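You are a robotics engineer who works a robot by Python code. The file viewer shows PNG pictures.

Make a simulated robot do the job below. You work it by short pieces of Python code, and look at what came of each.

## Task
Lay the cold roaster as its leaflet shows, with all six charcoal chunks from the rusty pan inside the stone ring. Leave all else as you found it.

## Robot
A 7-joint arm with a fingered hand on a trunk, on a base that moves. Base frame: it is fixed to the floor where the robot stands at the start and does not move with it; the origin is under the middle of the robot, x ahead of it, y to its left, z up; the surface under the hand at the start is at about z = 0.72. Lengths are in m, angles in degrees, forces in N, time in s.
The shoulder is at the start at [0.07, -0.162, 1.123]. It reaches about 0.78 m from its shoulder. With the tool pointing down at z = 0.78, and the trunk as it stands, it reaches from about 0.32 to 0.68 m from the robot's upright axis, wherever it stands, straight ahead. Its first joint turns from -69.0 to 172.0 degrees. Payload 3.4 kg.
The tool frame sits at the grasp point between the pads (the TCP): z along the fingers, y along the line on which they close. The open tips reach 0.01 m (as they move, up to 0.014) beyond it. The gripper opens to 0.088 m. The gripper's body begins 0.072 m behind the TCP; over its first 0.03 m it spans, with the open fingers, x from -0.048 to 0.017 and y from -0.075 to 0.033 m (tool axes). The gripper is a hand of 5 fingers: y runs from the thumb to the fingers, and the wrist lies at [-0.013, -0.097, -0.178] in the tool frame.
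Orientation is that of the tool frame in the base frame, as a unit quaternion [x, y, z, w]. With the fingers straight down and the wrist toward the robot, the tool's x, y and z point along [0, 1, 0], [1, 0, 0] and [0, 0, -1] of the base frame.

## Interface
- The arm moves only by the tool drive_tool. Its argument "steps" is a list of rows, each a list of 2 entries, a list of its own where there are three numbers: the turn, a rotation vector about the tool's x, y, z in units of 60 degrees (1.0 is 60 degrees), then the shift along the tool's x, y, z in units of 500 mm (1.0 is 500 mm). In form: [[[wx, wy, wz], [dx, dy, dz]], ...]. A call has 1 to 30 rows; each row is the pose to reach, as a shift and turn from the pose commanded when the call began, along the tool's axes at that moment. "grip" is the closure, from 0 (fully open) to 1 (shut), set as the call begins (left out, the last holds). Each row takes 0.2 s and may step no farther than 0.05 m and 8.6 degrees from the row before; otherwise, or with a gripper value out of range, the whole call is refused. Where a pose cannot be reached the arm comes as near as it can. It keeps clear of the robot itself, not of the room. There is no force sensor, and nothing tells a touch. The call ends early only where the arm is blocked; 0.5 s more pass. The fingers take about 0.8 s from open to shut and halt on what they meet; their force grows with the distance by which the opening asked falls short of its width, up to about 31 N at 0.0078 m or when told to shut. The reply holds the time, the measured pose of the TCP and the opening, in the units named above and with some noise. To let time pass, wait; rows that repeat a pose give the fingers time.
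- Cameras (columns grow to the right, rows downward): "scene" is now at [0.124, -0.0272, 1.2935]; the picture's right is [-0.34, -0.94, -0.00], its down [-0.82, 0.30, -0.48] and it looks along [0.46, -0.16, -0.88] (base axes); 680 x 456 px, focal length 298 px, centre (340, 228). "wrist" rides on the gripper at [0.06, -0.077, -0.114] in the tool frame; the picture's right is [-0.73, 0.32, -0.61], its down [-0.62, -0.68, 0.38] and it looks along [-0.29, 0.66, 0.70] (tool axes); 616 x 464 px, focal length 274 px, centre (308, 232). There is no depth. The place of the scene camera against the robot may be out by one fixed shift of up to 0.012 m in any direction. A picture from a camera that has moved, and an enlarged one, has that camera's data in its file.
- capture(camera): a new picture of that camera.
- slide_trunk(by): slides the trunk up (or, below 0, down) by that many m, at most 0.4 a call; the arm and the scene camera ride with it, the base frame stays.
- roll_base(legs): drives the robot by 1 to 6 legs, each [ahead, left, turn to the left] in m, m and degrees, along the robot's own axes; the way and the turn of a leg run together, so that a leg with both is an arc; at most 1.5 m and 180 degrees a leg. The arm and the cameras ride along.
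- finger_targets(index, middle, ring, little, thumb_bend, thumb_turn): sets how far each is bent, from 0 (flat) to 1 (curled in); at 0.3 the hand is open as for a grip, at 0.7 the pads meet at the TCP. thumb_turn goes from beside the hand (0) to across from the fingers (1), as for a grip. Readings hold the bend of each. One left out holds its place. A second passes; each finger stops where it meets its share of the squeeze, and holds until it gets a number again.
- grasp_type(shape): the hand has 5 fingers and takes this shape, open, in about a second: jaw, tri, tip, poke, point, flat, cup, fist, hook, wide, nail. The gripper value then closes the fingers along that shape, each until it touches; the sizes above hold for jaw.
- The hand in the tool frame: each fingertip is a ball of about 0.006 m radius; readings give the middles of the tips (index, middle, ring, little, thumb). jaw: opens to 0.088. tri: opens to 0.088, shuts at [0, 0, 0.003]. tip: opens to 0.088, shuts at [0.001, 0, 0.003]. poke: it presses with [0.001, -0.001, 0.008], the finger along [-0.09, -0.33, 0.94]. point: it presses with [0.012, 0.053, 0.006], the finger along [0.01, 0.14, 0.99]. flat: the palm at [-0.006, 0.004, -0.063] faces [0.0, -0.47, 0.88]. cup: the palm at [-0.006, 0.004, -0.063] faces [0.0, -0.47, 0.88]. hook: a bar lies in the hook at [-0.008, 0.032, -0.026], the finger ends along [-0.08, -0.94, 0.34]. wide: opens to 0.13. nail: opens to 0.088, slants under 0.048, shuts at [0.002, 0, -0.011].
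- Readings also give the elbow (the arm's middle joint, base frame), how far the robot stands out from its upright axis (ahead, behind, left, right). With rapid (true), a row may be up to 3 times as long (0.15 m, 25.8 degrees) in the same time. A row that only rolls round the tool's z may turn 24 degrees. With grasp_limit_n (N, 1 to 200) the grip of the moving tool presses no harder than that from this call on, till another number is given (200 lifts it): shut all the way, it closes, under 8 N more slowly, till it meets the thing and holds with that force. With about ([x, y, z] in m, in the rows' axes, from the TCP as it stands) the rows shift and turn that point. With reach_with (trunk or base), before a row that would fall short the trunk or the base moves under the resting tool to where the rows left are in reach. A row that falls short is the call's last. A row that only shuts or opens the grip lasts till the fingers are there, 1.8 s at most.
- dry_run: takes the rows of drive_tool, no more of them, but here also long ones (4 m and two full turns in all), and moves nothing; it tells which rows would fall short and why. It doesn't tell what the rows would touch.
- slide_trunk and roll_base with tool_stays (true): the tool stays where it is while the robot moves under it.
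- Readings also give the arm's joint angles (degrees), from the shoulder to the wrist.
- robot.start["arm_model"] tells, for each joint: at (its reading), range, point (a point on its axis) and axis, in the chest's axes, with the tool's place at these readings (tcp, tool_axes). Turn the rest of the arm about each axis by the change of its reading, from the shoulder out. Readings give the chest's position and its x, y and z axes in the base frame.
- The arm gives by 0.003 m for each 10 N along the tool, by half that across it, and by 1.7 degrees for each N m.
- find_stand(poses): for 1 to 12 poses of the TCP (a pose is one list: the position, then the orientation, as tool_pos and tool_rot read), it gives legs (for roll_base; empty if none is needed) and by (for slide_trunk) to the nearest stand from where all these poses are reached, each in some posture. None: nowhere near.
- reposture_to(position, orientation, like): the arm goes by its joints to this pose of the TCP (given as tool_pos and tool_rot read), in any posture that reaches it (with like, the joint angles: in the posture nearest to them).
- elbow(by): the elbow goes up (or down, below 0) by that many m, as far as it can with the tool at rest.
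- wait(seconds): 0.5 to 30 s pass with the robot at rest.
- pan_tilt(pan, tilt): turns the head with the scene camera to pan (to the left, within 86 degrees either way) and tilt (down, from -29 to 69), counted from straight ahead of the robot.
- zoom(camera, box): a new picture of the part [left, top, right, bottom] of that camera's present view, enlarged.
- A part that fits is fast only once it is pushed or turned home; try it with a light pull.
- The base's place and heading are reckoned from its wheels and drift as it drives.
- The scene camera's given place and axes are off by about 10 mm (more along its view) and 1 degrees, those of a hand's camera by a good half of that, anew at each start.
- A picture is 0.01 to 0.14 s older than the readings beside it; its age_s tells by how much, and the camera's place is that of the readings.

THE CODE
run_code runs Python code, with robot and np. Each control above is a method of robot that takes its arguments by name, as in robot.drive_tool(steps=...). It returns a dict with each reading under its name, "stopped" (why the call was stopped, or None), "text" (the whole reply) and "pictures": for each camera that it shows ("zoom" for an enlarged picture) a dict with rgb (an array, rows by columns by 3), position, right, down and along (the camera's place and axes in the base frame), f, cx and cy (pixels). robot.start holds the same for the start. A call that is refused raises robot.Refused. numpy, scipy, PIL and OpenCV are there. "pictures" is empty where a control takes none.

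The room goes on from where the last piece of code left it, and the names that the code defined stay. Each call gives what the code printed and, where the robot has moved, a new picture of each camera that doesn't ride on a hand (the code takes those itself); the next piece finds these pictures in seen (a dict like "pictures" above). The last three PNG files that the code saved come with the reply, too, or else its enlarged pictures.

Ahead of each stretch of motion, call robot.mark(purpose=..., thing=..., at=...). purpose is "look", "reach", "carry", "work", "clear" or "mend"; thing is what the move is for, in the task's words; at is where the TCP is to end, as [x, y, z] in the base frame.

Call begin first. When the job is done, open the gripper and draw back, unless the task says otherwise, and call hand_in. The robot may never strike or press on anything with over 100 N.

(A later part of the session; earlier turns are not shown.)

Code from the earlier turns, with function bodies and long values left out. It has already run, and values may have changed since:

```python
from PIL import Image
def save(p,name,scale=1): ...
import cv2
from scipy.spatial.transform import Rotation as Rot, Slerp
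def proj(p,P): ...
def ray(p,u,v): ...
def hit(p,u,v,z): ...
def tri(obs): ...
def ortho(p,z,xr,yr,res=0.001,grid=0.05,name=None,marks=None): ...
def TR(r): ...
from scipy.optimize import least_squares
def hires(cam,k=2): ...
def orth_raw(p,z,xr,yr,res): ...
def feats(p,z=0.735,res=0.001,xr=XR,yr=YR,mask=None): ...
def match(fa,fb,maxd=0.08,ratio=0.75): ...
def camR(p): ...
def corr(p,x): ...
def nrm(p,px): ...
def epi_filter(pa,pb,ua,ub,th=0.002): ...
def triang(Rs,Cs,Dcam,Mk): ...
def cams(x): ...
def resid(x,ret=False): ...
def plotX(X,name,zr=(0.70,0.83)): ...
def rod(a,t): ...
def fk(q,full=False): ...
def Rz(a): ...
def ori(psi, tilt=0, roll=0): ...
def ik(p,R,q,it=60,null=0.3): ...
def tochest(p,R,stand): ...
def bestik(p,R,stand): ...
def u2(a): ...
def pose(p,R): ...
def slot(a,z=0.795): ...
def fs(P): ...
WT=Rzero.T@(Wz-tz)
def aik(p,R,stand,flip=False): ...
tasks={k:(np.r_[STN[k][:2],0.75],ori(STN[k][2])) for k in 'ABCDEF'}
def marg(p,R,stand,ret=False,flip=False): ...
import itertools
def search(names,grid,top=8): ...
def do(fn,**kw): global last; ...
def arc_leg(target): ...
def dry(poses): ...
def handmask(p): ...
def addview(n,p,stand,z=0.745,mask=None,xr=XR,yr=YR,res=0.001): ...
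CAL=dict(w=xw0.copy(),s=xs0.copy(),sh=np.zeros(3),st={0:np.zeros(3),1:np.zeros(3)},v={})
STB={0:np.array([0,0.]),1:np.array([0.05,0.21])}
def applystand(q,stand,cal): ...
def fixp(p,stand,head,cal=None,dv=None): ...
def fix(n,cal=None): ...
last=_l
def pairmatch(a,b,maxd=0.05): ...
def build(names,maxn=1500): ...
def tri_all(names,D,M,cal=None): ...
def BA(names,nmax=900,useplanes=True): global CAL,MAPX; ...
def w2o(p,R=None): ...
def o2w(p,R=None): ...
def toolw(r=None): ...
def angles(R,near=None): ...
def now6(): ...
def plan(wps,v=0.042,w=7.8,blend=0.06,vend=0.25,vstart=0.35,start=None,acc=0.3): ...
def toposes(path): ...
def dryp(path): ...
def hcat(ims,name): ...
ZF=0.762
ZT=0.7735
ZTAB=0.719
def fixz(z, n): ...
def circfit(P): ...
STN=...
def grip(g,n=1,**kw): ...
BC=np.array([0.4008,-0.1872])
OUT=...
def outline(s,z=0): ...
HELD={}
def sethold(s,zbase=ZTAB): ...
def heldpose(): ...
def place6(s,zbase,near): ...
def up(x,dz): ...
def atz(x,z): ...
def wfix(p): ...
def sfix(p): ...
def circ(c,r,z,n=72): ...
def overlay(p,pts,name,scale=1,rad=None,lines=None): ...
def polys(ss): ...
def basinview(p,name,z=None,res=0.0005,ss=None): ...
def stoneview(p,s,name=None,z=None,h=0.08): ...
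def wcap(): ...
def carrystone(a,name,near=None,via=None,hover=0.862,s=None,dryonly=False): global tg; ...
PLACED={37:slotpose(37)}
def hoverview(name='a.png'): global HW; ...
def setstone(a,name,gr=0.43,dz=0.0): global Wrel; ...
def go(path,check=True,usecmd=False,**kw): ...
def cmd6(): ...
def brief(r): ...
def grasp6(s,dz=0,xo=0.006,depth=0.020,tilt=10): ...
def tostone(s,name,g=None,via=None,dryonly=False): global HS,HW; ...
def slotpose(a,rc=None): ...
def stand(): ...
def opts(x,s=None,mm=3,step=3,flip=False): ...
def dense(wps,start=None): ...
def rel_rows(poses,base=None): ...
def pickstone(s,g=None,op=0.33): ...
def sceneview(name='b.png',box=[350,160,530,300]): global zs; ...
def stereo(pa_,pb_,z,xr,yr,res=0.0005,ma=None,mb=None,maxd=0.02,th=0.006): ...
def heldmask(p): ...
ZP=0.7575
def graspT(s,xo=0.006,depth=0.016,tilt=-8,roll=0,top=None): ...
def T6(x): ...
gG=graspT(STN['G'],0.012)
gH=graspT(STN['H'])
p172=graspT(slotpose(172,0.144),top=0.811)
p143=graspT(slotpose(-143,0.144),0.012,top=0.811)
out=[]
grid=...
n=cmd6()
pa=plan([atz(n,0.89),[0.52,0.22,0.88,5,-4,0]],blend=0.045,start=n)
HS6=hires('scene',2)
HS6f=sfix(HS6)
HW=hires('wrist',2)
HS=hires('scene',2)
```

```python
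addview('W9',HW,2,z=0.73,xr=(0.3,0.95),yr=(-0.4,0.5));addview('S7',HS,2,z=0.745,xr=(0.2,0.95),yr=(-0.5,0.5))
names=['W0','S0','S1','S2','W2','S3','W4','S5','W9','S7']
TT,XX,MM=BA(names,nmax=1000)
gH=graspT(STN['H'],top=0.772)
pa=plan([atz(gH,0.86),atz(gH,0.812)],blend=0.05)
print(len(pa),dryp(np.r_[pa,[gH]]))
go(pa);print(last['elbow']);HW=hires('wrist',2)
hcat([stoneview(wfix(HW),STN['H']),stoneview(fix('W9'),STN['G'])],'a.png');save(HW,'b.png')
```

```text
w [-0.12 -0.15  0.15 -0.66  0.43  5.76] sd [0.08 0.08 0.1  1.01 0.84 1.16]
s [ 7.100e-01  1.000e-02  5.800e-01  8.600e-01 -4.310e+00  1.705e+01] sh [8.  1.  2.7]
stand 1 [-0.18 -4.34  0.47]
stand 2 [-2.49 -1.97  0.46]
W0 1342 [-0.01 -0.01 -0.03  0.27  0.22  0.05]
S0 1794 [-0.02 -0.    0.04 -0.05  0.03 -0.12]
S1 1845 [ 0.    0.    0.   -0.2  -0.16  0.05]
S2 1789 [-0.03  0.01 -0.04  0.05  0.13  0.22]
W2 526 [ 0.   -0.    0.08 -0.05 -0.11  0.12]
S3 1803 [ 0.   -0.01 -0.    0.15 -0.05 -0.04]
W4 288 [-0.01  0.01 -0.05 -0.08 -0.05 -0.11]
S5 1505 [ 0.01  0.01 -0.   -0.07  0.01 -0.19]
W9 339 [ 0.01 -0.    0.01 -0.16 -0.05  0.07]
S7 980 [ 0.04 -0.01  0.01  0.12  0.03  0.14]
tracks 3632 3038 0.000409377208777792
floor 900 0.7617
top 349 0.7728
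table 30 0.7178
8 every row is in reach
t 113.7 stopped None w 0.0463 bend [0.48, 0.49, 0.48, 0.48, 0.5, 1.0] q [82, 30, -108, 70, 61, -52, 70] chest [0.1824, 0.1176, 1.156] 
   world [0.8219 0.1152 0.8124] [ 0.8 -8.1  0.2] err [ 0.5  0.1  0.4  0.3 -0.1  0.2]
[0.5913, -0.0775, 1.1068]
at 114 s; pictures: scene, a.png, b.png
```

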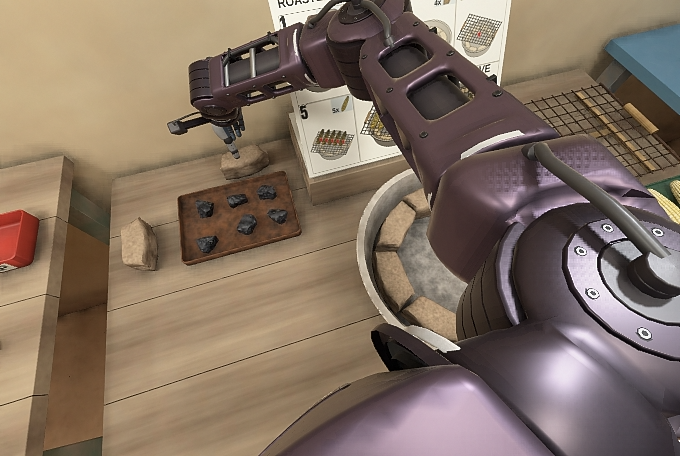

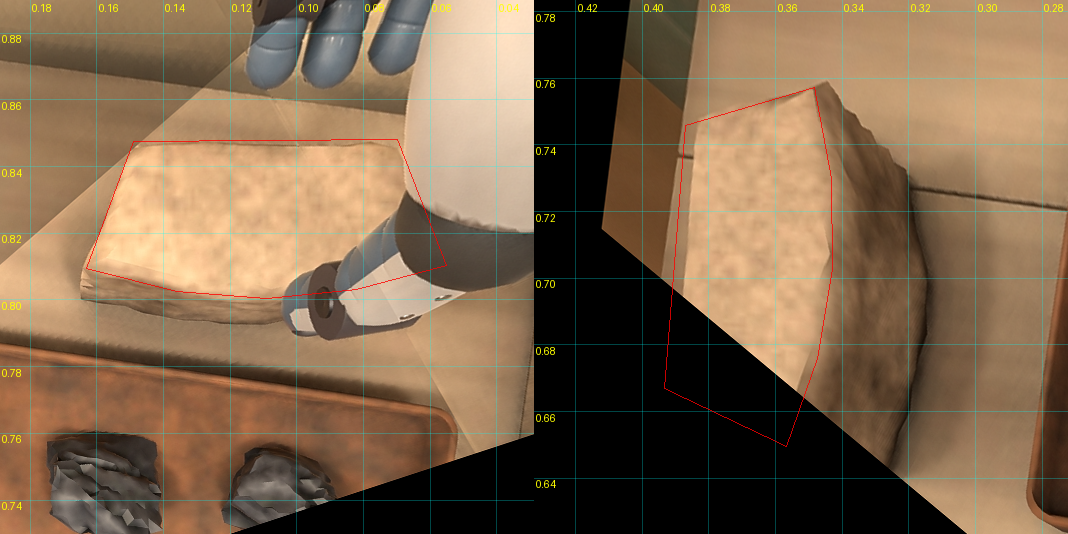

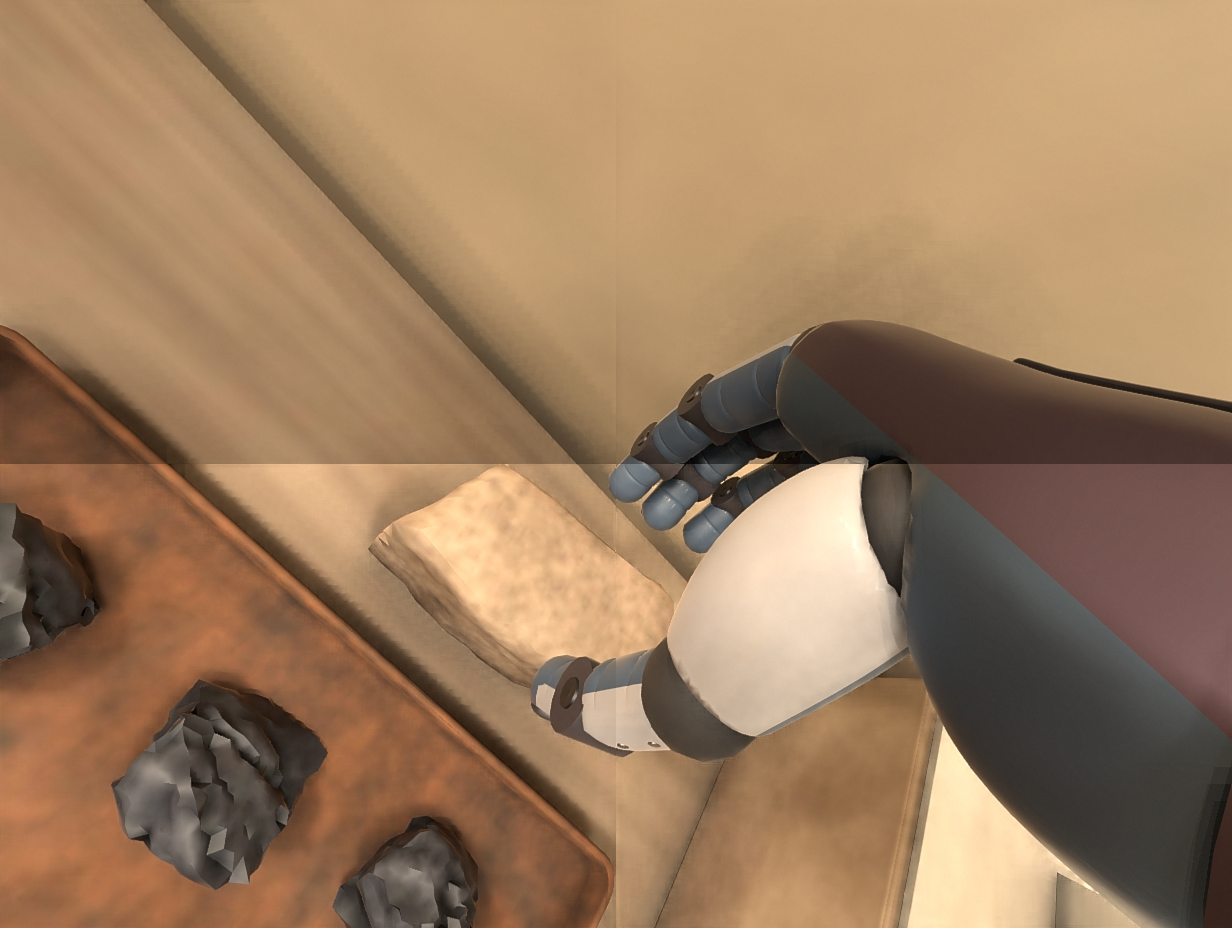

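```python
STN['H']=(0.8095,0.1095,180.3)
gH=graspT(STN['H'],top=0.772);gH[:2]+=0.002*u2(0)
Wg=pickstone(STN['H'],gH,op=0.3)
tg=place6(slotpose(172.6,0.144),ZP,-8);print(tg)
robot.mark(purpose='carry',thing='seventh stone',at=[float(v) for v in tg[:3]])
do('slide_trunk',by=0.2);print(now6())
Wl=wcap();hcat([Image.fromarray(Wg['rgb']),Image.fromarray(Wl['rgb'])],'a.png')
for via in ([0.60,0.02,0.93,0,-8,0],[0.55,-0.1,0.91,-3,-8,0],[0.5,-0.2,0.9,-5,-8,0]):
    pa=plan([via,atz(tg,0.885),atz(tg,0.858)],blend=[0.15,0.025]);print(len(pa),dryp(np.r_[pa,[tg]]))
```

```text
t 115.2 stopped None w 0.0593 bend [0.42, 0.42, 0.42, 0.42, 0.44, 0.99] q [74, 26, -108, 60, 58, -47, 70] chest [0.1825, 0.1177, 1.1559] 
   world [0.8221 0.1135 0.7564] [ 0.2 -8.  -0.1] err [-0.9 -2.1  0.4 -0.1 -0.  -0.1]
t 117.0 stopped None w 0.0402 bend [0.47, 0.47, 0.48, 0.51, 0.55, 1.0] q [74, 27, -108, 60, 58, -47, 70] chest [0.1823, 0.1177, 1.1559] 
   tips [[0.0046, 0.0321, 0.0035], [-0.0094, 0.033, 0.0032], [-0.0232, 0.031, 0.0001], [-0.0362, 0.028, -0.0105], [0.0008, -0.0229, 0.0021]]
[ 2.71083484e-01 -1.66384623e-01  7.95100000e-01 -7.32490156e+00
 -7.78444852e+00 -5.55117138e-03]
t 119.8 stopped None w 0.0398 bend [0.47, 0.47, 0.47, 0.51, 0.55, 1.0] q [75, 26, -109, 60, 59, -46, 70] chest [0.1839, 0.1178, 1.3574] 
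[ 0.82445093  0.11491973  0.9553      0.05434325 -8.02711779  0.05298244]
18 every row is in reach
19 every row is in reach
19 every row is in reach
at 120 s; pictures: scene, a.png
```

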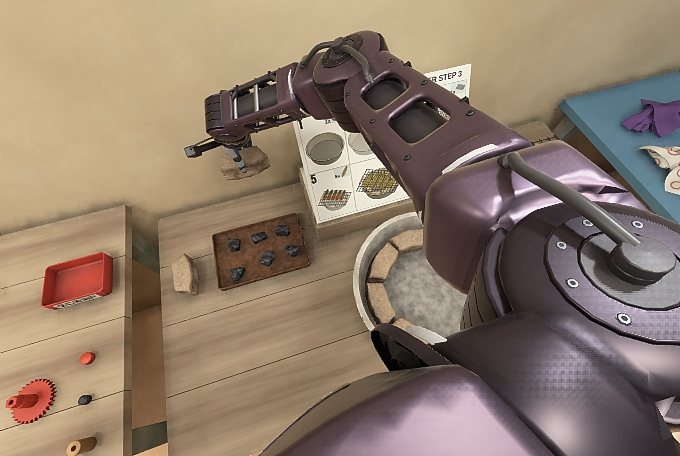

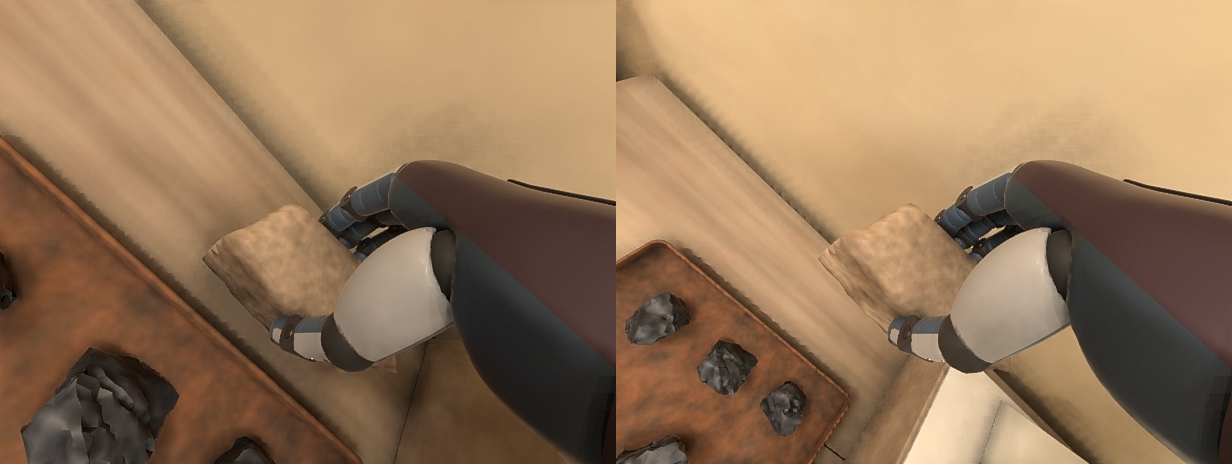

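```python
pa=plan([[0.60,0.07,0.93,0,-8,0],atz(tg,0.89),atz(tg,0.858)],blend=[0.13,0.03])
go(pa)
def hoverview(name='a.png'):
    global HW
    HW=hires('wrist',2);q,a=heldpose();print(q.round(4),a.round(1))
    overlay(wfix(HW),[],name,lines=[circ(BC,0.158,ZF),circ(BC,0.179,0.831),outline((*q[:2],a[0]),q[2]+0.053)]+[outline(s,0.811) for s in PLACED.values()])
hoverview();basinview(wfix(HW),'b.png',z=0.811,res=0.0004)
```

```text
t 124.6 stopped None w 0.0396 bend [0.46, 0.47, 0.48, 0.51, 0.55, 1.0] q [-16, 71, -98, 116, -51, -73, 146] chest [0.1799, 0.114, 1.3562] 
   world [ 0.2706 -0.1677  0.8596] [-7.  -7.8 -0. ] err [-0.5 -1.3  1.6  0.3 -0.  -0. ]
[ 0.2575 -0.1701  0.822 ] [172.9  -0.    0. ]
at 125 s; pictures: scene, a.png, b.png
```

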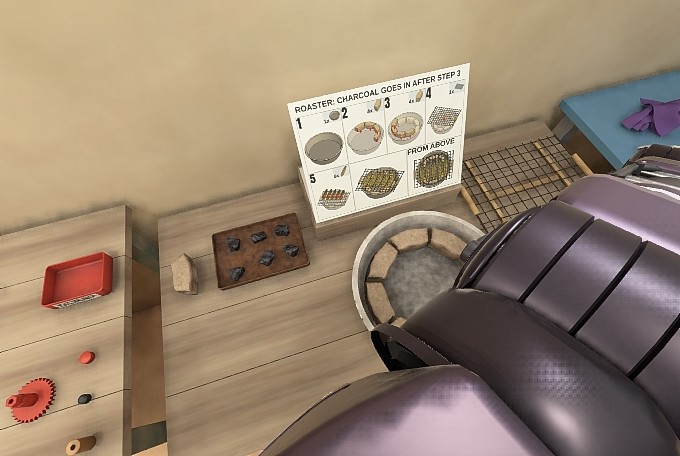

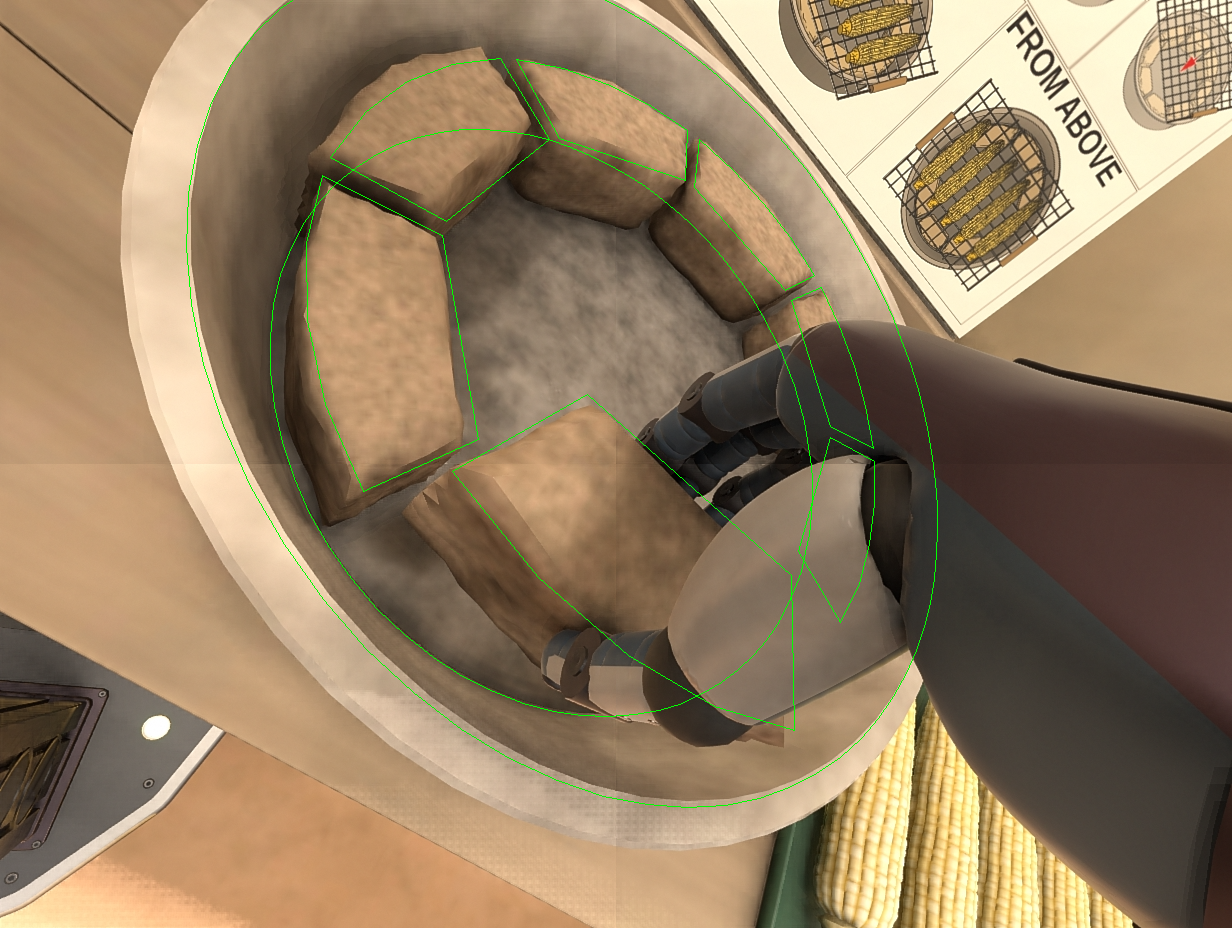

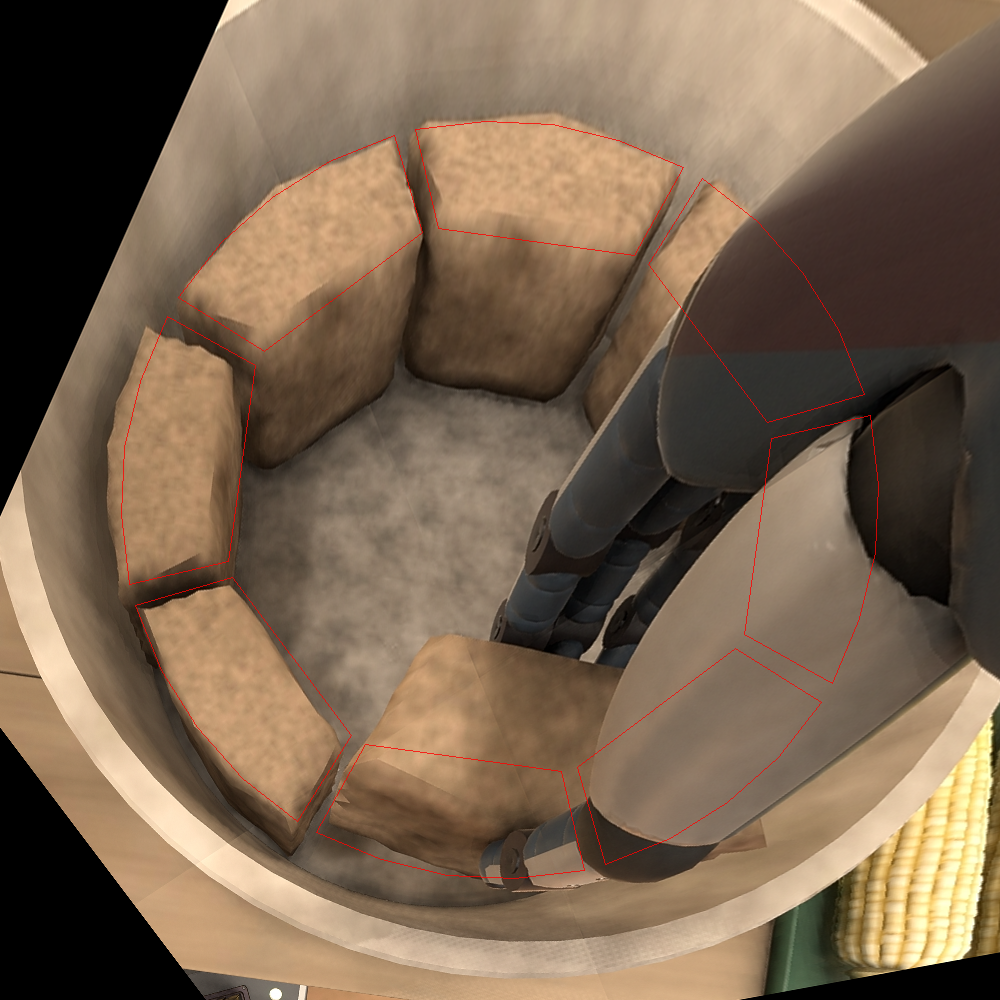

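```python
tg=place6(slotpose(172.3,0.143),ZP,-8)
def setstone(a,name,gr=0.43,dz=0.0):
    global Wrel
    go(plan([up(tg,dz)],v=0.02,vend=0.12))
    robot.mark(purpose='clear',thing=name,at=[float(v) for v in atz(tg,0.88)[:3]])
    grip(gr);Wrel=wcap();PLACED[a]=slotpose(a)
    overlay(wfix(Wrel),[],'b.png',1.5,lines=[circ(BC,0.158,ZF)]+[outline(s,0.811) for s in PLACED.values()])
setstone(172,'seventh stone',gr=0.43,dz=0.001)
n=cmd6()
STN['G']=(0.7045,0.3505,-94.4)
for roll in (0,10,20):
  gG=graspT(STN['G'],0.011,top=0.772,roll=roll)
  print(roll,ori(*gG[3:]).apply(WT).round(3),[round(marg(*w2o(*T6(gG)),(0.182,0.117,14.9,cz))) for cz in (1.1,1.15,1.2,1.25)])
```

```text
t 126.5 stopped None w 0.0396 bend [0.47, 0.47, 0.48, 0.51, 0.55, 1.0] q [-15, 62, -95, 101, -50, -67, 149] chest [0.181, 0.1162, 1.3577] 
   world [ 0.2714 -0.1666  0.7979] [-7.5 -7.8 -0.2] err [-0.8 -0.8  1.8  0.1 -0.  -0.2]
t 127.6 stopped None w 0.0498 bend [0.46, 0.47, 0.47, 0.47, 0.5, 0.99] q [-15, 62, -95, 101, -50, -67, 149] chest [0.1807, 0.1157, 1.356] 
   tips [[0.0046, 0.0321, 0.0035], [-0.0097, 0.0322, 0.0031], [-0.0248, 0.0323, 0.0005], [-0.0353, 0.0329, -0.0093], [0.0017, -0.0298, 0.002]]
0 [ 0.007 -0.072  0.19 ] [25, 17, -99, -99]
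10 [ 0.038 -0.075  0.185] [10, -99, -99, -99]
20 [ 0.067 -0.079  0.175] [-99, -99, -99, -99]
at 128 s; pictures: scene, b.png
```

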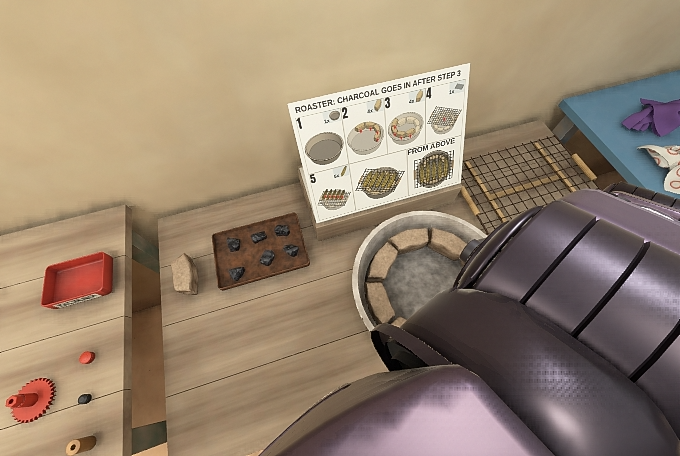

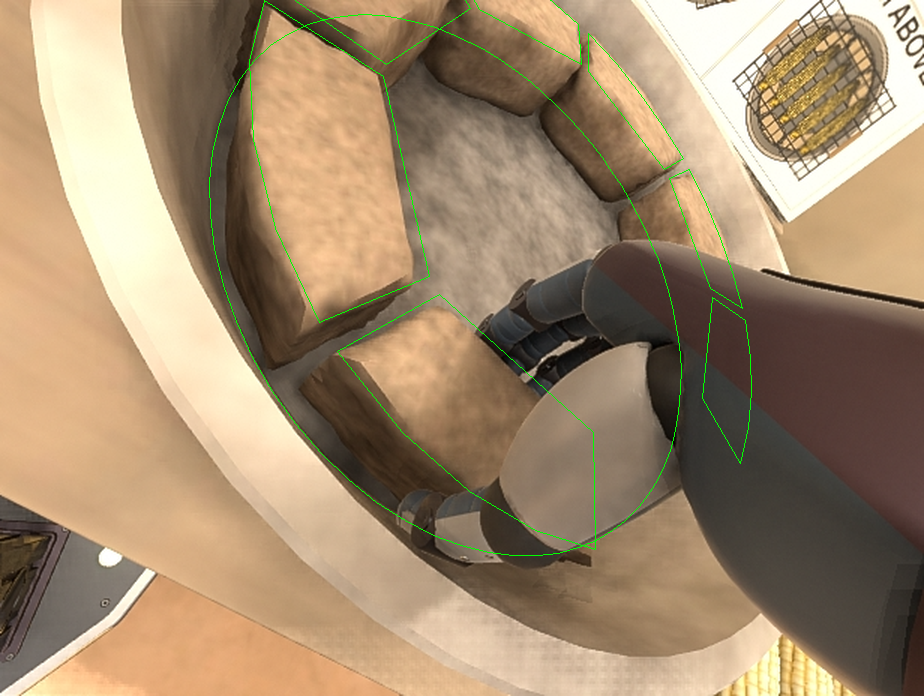

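```python
print('left table corner',tri([(fix('S2'),484,432),(fix('S3'),281,306)]))
gG=graspT(STN['G'],0.011,top=0.772,roll=-10);gG[:2]+=0.001*u2(85.6)
n=cmd6();n1=n.copy();n1[:2]+=0.003*u2(-8);n1[2]+=0.012
pa=plan([n1,atz(n1,0.89),[0.50,0.05,0.96,35,-8,-4],atz(gG,0.812+0.19)],blend=[0.005,0.04,0.15],start=n)
print(len(pa),dryp(pa))
robot.mark(purpose='reach',thing='eighth stone',at=[float(a) for a in gG[:3]])
go(pa,usecmd=True)
do('slide_trunk',by=-0.19);print(now6(),dryp(np.array([gG])))
HW=hires('wrist',2);HS=hires('scene',2)
hcat([basinview(sfix(HS),None,z=0.811),stoneview(wfix(HW),STN['G'],z=0.772)],'a.png');save(HW,'b.png')
```

```text
left table corner (array([0.86573295, 0.41827346, 0.88440139]), [array([-1.8, -0.3]), array([ 2.1, -0.3])])
21 every row is in reach
t 132.8 stopped None w 0.05 bend [0.47, 0.47, 0.47, 0.47, 0.48, 0.99] q [66, 4, -82, 60, 65, -53, -19] chest [0.1816, 0.1178, 1.3552] 
   world [0.6959 0.3633 1.0005] [85.5 -8.1 -9.9] err [ 1.4 -0.5 -1.5 -0.1 -0.1  0.1]
t 135.7 stopped None w 0.05 bend [0.47, 0.47, 0.47, 0.47, 0.48, 0.99] q [66, 4, -82, 60, 65, -53, -18] chest [0.1824, 0.1193, 1.1682] 
[  0.69547506   0.36229957   0.8099      85.4677334   -8.20526416
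 -10.02859101] every row is in reach
at 136 s; pictures: scene, a.png, b.png
```

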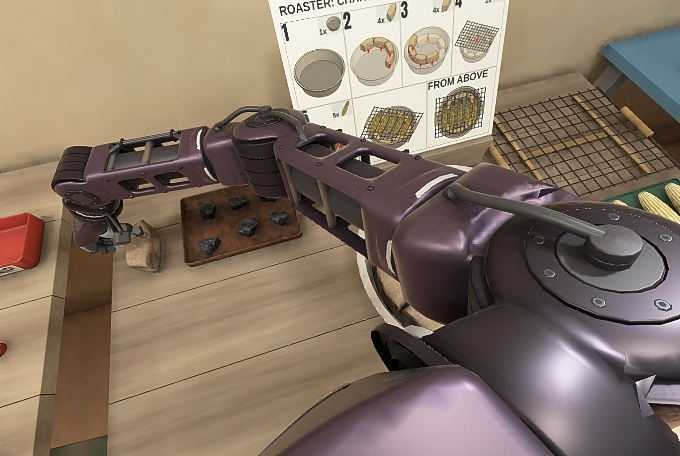

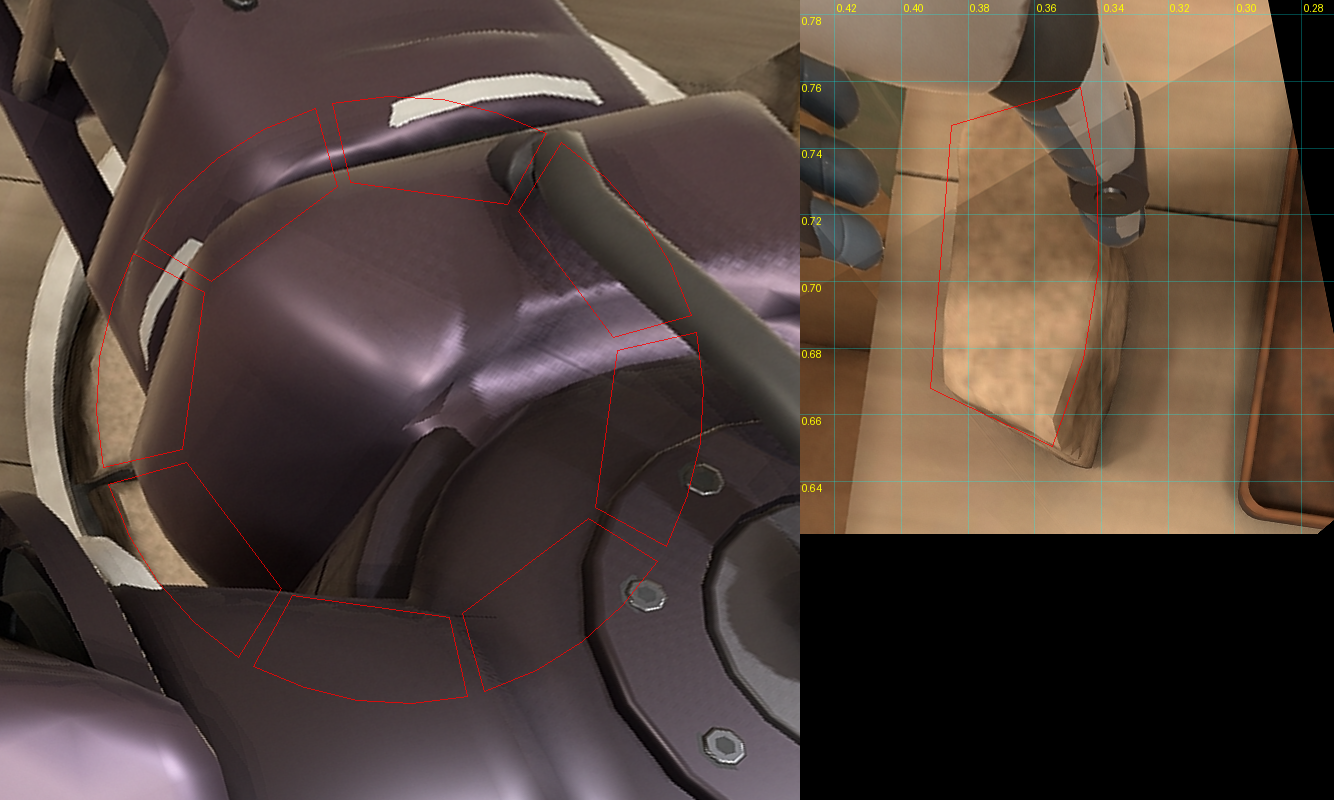

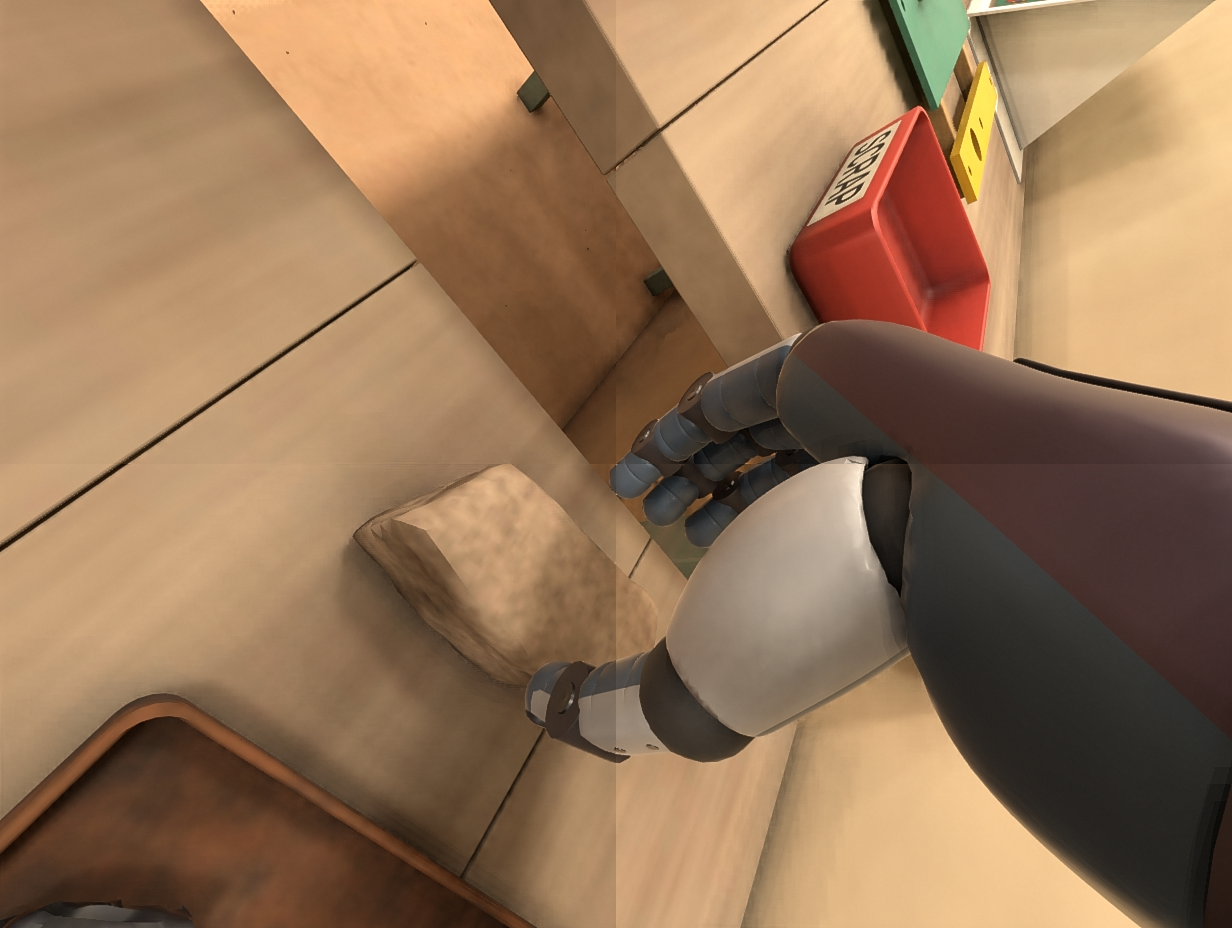

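```python
w_=wfix(HW);E_=[hit(w_,u,v,0.884) for u,v in ((600,30),(662,130),(778,333))];print(np.round(E_,3))
edge_y=np.interp(0.72,[e[0] for e in E_],[e[1] for e in E_]);print(edge_y)
assert edge_y>0.43
STN['G']=(0.7045,0.350,-94.4)
gG=graspT(STN['G'],0.011,top=0.772,roll=-10);gG[:2]+=0.002*u2(85.6)
Wg=pickstone(STN['G'],gG,op=0.3)
tg=place6(slotpose(-143.2,0.143),ZP,37);print(tg)
robot.mark(purpose='carry',thing='eighth stone',at=[float(v) for v in tg[:3]])
do('slide_trunk',by=0.19);print(now6())
Wl=wcap();hcat([Image.fromarray(Wg['rgb']),Image.fromarray(Wl['rgb'])],'a.png')
for via in (None,[0.55,0.0,0.92,50,-8,-10],[0.5,-0.15,0.9,40,-8,-10]):
    pa=plan(([via] if via else [])+[atz(tg,0.885),atz(tg,0.858)],blend=([0.15] if via else [])+[0.025]);print(len(pa),dryp(np.r_[pa,[tg]]))
```

```text
[[0.611 0.372 0.884]
 [0.621 0.371 0.884]
 [0.648 0.367 0.884]]
0.3666134516063144
Traceback (most recent call last):
  File "code56", line 3, in <module>
    assert edge_y>0.43
           ^^^^^^^^^^^
AssertionError
at 136 s; pictures: none, as the robot has not moved
```

```python
A=tri([(fix('S2'),484,432),(fix('S3'),281,306),(fix('W1'),690,307),(fix('W0'),465,67)]);print(A)
zt_=A[0][2]
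print(np.round([hit(w_,u,v,zt_) for u,v in ((600,30),(662,130),(778,333))],3))
print(np.round([hit(fix('S3'),u,v,zt_) for u,v in ((281,306),(287,402),(287,497),(290,624))],3))
```

```text
(array([0.94678821, 0.44635816, 0.81505614]), [array([-1.7,  2.2]), array([ 2. , -0.8]), array([ 0.4, -1.8]), array([1.5, 0.6])])
[[0.604 0.498 0.815]
 [0.637 0.495 0.815]
 [0.718 0.482 0.815]]
[[0.947 0.449 0.815]
 [0.777 0.468 0.815]
 [0.639 0.49  0.815]
 [0.484 0.511 0.815]]
at 136 s; pictures: none, as the robot has not moved
```

```python
STN['G']=(0.7045,0.350,-94.4)
gG=graspT(STN['G'],0.011,top=0.772,roll=-10);gG[:2]+=0.002*u2(85.6)
Wg=pickstone(STN['G'],gG,op=0.3)
tg=place6(slotpose(-143.2,0.143),ZP,37);print(tg)
robot.mark(purpose='carry',thing='eighth stone',at=[float(v) for v in tg[:3]])
do('slide_trunk',by=0.19);print(now6())
Wl=wcap();hcat([Image.fromarray(Wg['rgb']),Image.fromarray(Wl['rgb'])],'a.png')
for via in (None,[0.55,0.0,0.92,50,-8,-10],[0.5,-0.15,0.9,40,-8,-10]):
    pa=plan(([via] if via else [])+[atz(tg,0.885),atz(tg,0.858)],blend=([0.15] if via else [])+[0.025]);print(len(pa),dryp(np.r_[pa,[tg]]))
```

```text
t 137.4 stopped None w 0.061 bend [0.42, 0.42, 0.43, 0.43, 0.43, 0.99] q [61, 0, -82, 48, 66, -46, -26] chest [0.1825, 0.1194, 1.1682] 
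   world [0.6942 0.3662 0.7561] [ 85.5  -8.2 -10. ] err [-0.3  1.9  0.1 -0.1 -0.2 -0. ]
t 139.0 stopped None w 0.0384 bend [0.49, 0.49, 0.51, 0.55, 0.55, 1.0] q [61, 0, -82, 48, 66, -46, -26] chest [0.1825, 0.1196, 1.1682] 
   tips [[0.0041, 0.0294, 0.0035], [-0.0091, 0.0292, 0.0038], [-0.0228, 0.0282, -0.0003], [-0.0366, 0.0242, -0.0106], [0.0012, -0.0276, 0.003]]
[  0.29193731  -0.25442129   0.7949      36.78263173  -8.21559239
 -10.02077631]
t 141.9 stopped None w 0.0373 bend [0.49, 0.49, 0.5, 0.56, 0.55, 1.0] q [61, 0, -82, 49, 65, -47, -25] chest [0.1833, 0.119, 1.3563] 
[ 0.69505833  0.36439632  0.9453     85.47097971 -8.44972444 -9.6952323 ]
21 every row is in reach
21 every row is in reach
22 every row is in reach
at 142 s; pictures: scene, a.png
```

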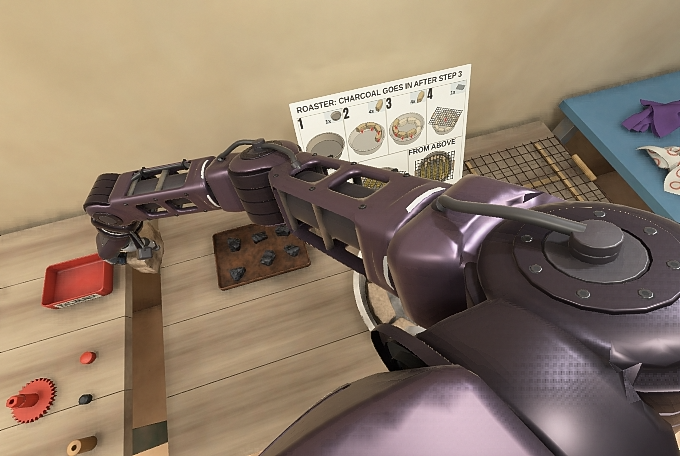

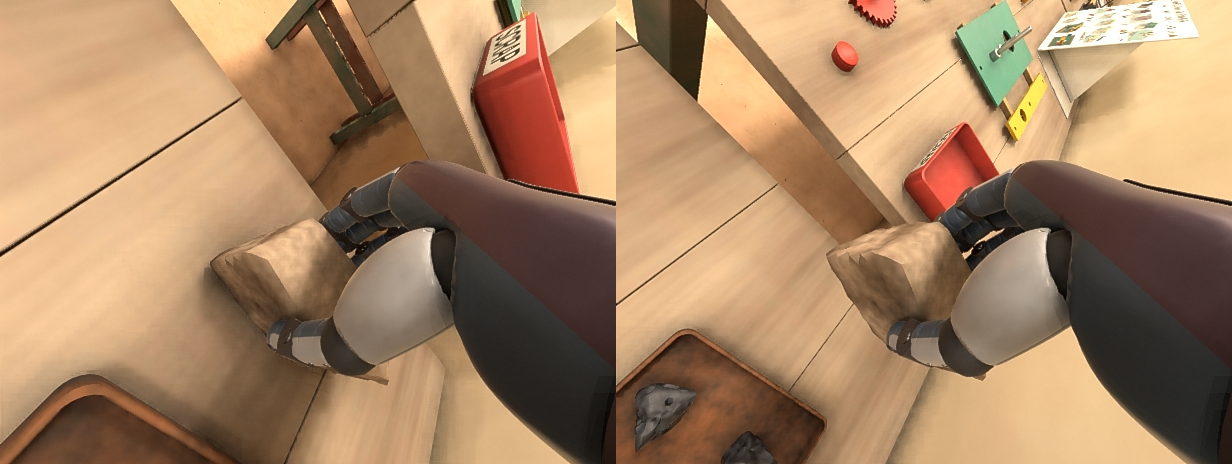

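```python
pa=plan([atz(tg,0.895),atz(tg,0.868)],blend=[0.025]);go(pa)
hoverview();basinview(wfix(HW),'b.png',z=0.811,res=0.0004)
a=cv2.resize(Wg['rgb'],None,fx=2,fy=2,interpolation=cv2.INTER_CUBIC)[380:800,400:820];b=HW['rgb'][380:800,400:820]
hcat([Image.fromarray(a).resize((840,840)),Image.fromarray(b).resize((840,840))],'c.png')
```

```text
t 147.2 stopped None w 0.0369 bend [0.49, 0.5, 0.51, 0.57, 0.55, 1.0] q [-19, 81, -94, 102, -78, -56, 132] chest [0.1804, 0.115, 1.3553] 
   world [ 0.2936 -0.2539  0.8624] [36.9 -7.6 -9.9] err [ 1.6  0.5 -5.6  0.1  0.6  0.1]
[ 0.2882 -0.2721  0.8248] [-1.431e+02  6.000e-01 -1.000e-01]
at 147 s; pictures: scene, a.png, b.png, c.png
```

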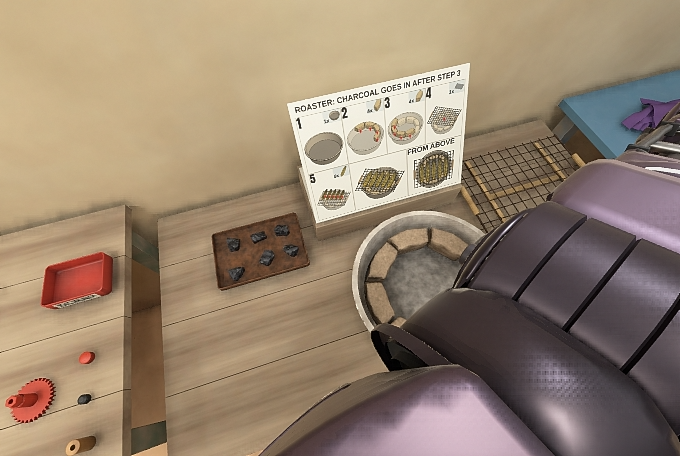

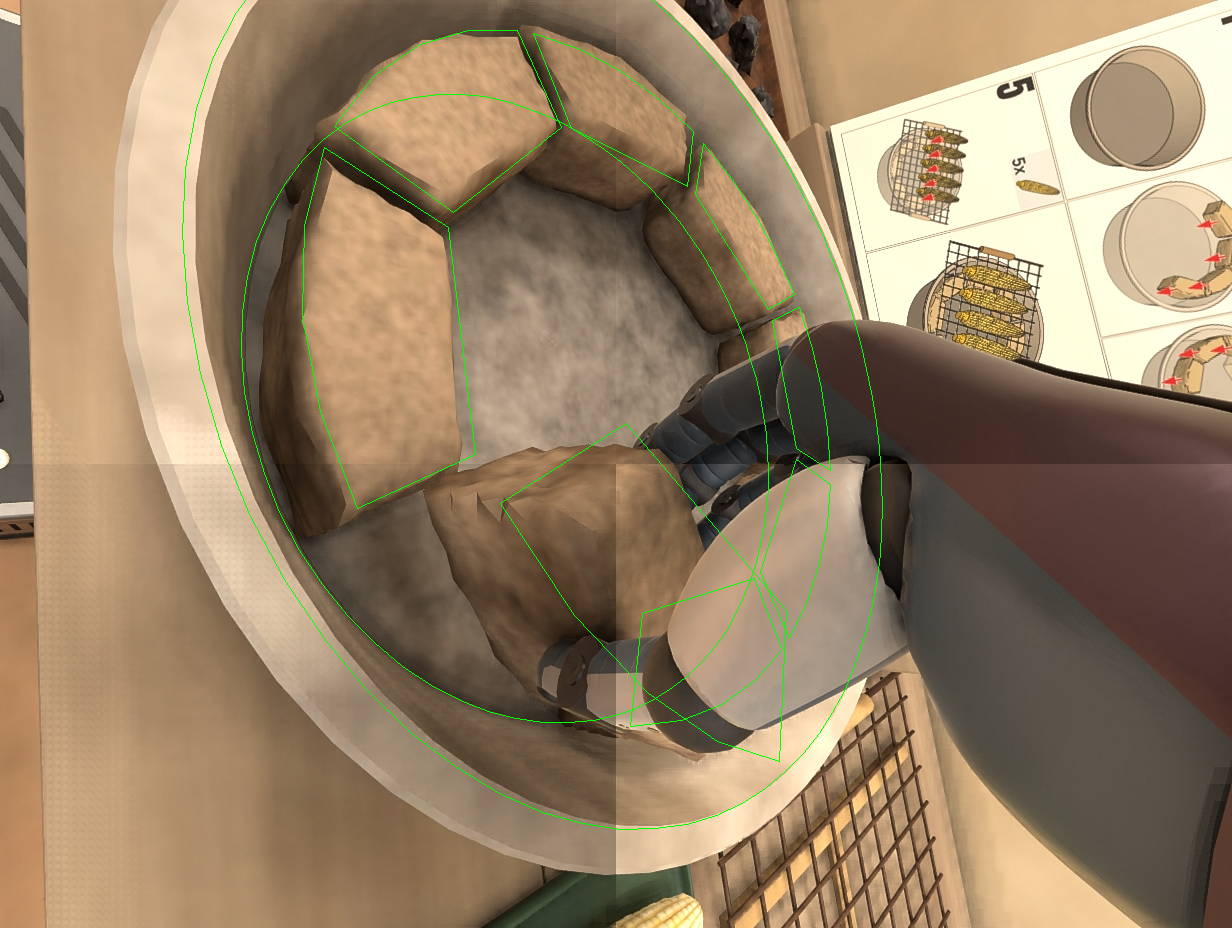

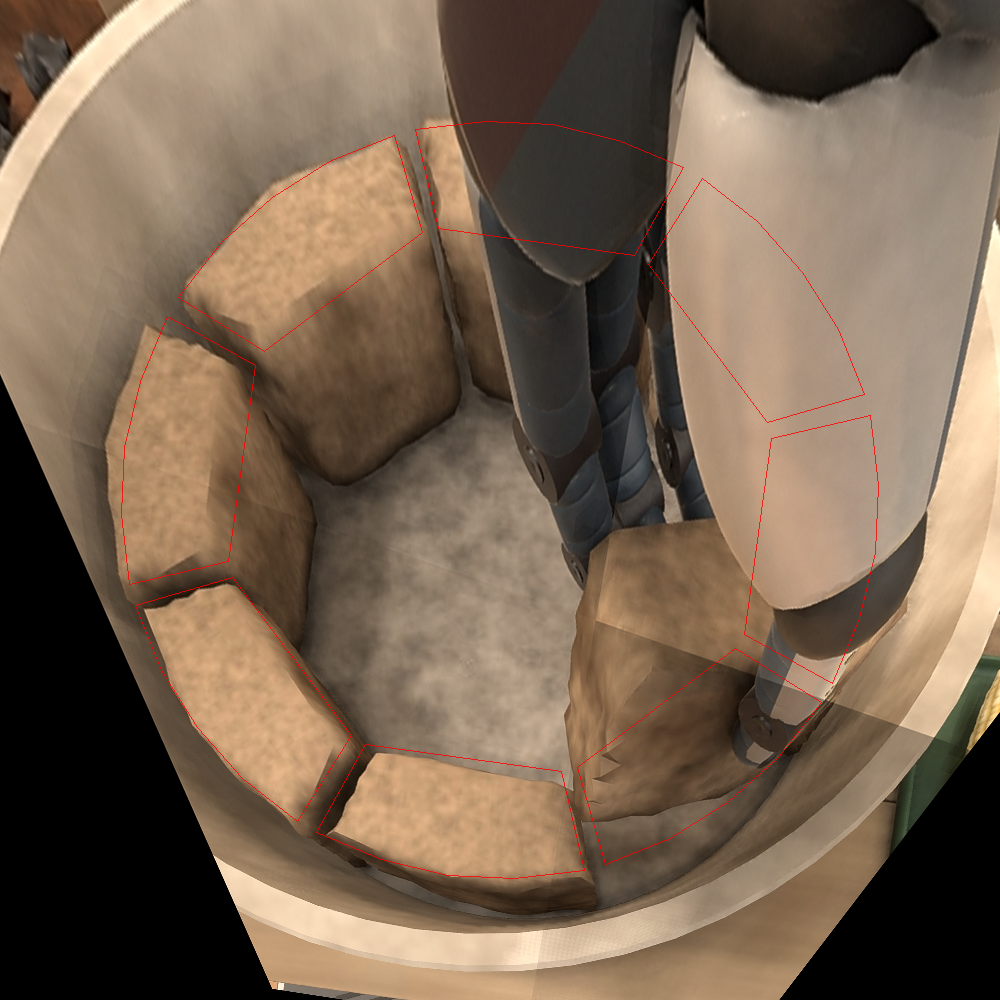

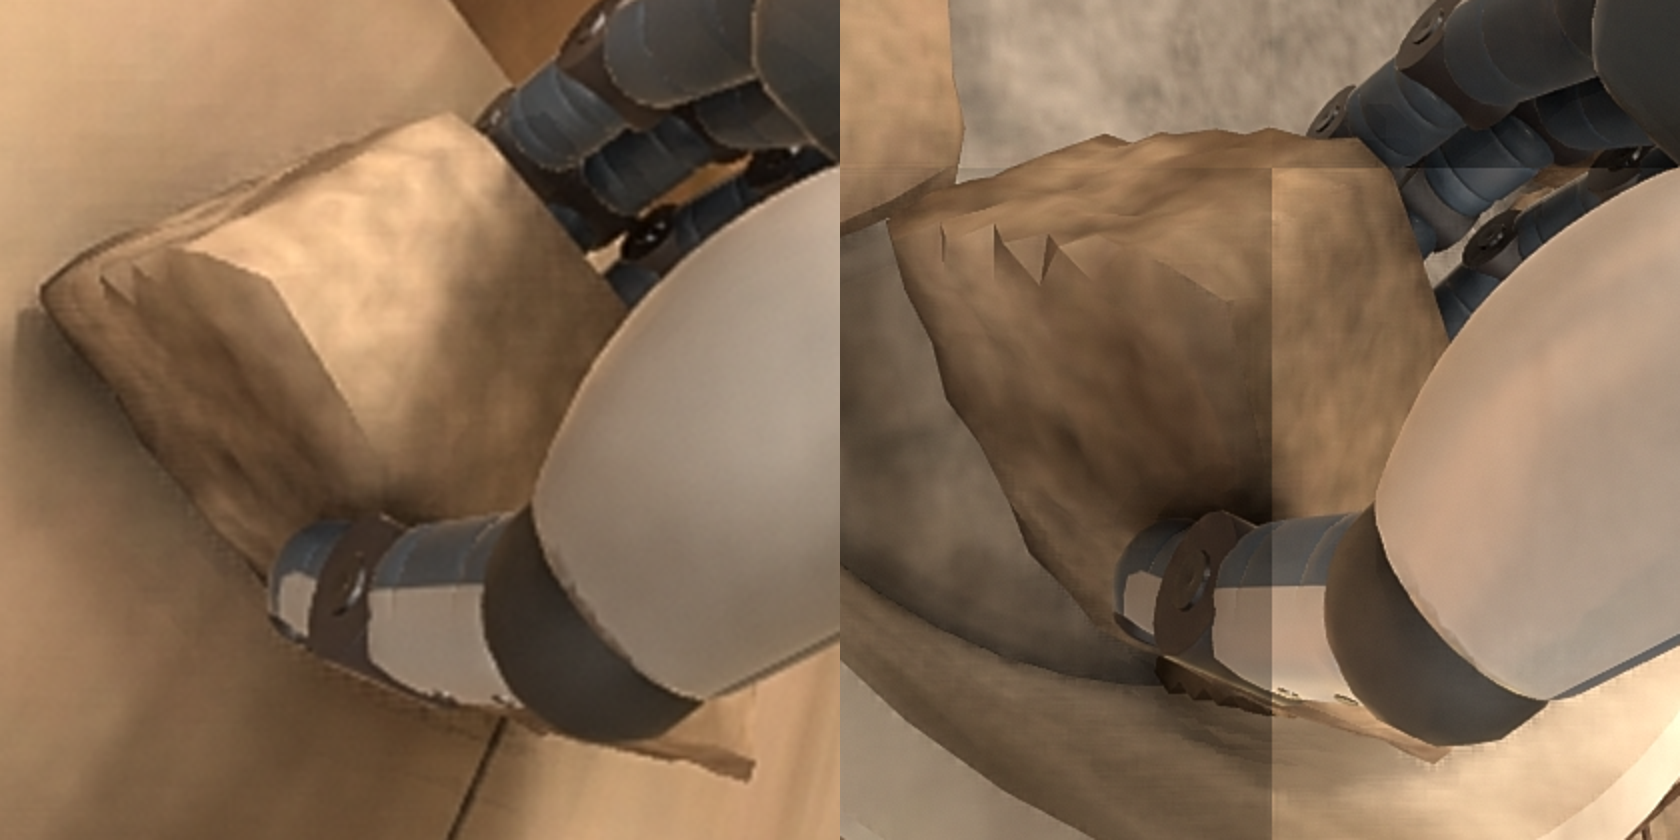

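```python
cw=wfix(Wg);cw2=dict(cw,f=548.,cx=616.,cy=464.)
pg=np.array([[536,520.5],[421,526],[625,436.5],[776.5,769],[467.5,512.5],[452,519]])
pn=np.array([[596,531.5],[424,490],[660,450],[698.5,761],[503.5,498],[477.5,493]])
P=[hit(cw2,*pg[0],0.772),hit(cw2,*pg[1],0.721),hit(cw2,*pg[2],0.768),hit(cw2,*pg[3],0.771)]
for k in (4,5):
    zz=np.linspace(0.72,0.772,100);H_=np.array([hit(cw2,*pg[k],z) for z in zz]);e=np.array([np.linalg.norm(h[:2]-(P[1][:2]+(P[0]-P[1])[:2]*(z-0.72)/0.052)) for h,z in zip(H_,zz)]);P.append(H_[e.argmin()])
P=np.array(P);print(P.round(4))
sG=STN['G'];Pst=Rz(sG[2]).inv().apply(P-np.r_[sG[:2],ZTAB]);print(Pst.round(4))
Pt=HELD['R'].apply(Pst)+HELD['p']
def inhand(pn,pic,wt=None):
    c=wfix(pic);p,R=toolw();wt=np.ones(len(pn)) if wt is None else np.array(wt)
    def f(x):
        Q=Rot.from_rotvec(x[:3]).apply(Pt)+x[3:]
        return np.r_[((proj(c,p+R.apply(Q))-pn)*wt[:,None]).ravel()/3,x[[0,2]]/0.06,x[3:]/0.003]
    s=least_squares(f,np.zeros(6));print('rot',np.degrees(s.x[:3]).round(1),'t',(s.x[3:]*1e3).round(1),'res',(s.fun[:2*len(pn)]*3).round());return s.x
xh=inhand(pn,HW,[1,1,0.4,0.7,1,1])
HELD0=dict(HELD)
def seth(x): Rr=Rot.from_rotvec(x[:3]);HELD['p']=Rr.apply(HELD0['p'])+x[3:];HELD['R']=Rr*HELD0['R']
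seth(xh);print(heldpose())
def corners():
    p,R=toolw();B=np.array([[o[0],o[1],z] for z in (0,0.053) for o in OUT[[0,4,5,6]]]);Wc=p+R.apply(HELD['R'].apply(B)+HELD['p'])
    for w in Wc: print(w.round(3),'r %.3f a %.1f'%(np.linalg.norm(w[:2]-BC),np.degrees(np.arctan2(*(w[:2]-BC)[::-1]))))
corners()
tg=place6(slotpose(-143.2,0.143),ZP,37);print(tg.round(4))
```

```text
[[0.6593 0.3553 0.772 ]
 [0.6557 0.3568 0.721 ]
 [0.6715 0.3897 0.768 ]
 [0.7594 0.3437 0.771 ]
 [0.6557 0.3581 0.7457]
 [0.6561 0.3574 0.7379]]
[[-0.0018 -0.0455  0.053 ]
 [-0.0031 -0.0492  0.002 ]
 [-0.0371 -0.036   0.049 ]
 [ 0.002   0.0552  0.052 ]
 [-0.0043 -0.0493  0.0267]
 [-0.0037 -0.0488  0.0189]]
rot [ 0.7 20.6  0.7] t [-1.3  2.6  2.6] res [ 2.  1.  1. -1.  1.  0.  1.  0. -3. -2. -2.  2.]
(array([ 0.28183214, -0.26077745,  0.82083004]), array([-146.73435293,   -0.58100133,  -20.36169798]))
[ 0.309 -0.303  0.802] r 0.148 a -128.2
[ 0.254 -0.218  0.84 ] r 0.150 a -168.0
[ 0.293 -0.209  0.834] r 0.110 a -168.5
[ 0.334 -0.271  0.807] r 0.107 a -128.7
[ 0.32  -0.318  0.852] r 0.154 a -121.6
[ 0.265 -0.233  0.889] r 0.144 a -161.2
[ 0.304 -0.224  0.884] r 0.104 a -159.2
[ 0.344 -0.286  0.856] r 0.114 a -119.8
[  0.2885  -0.2539   0.7968  37.7094  -7.8601 -30.461 ]
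at 147 s; pictures: none, as the robot has not moved
```

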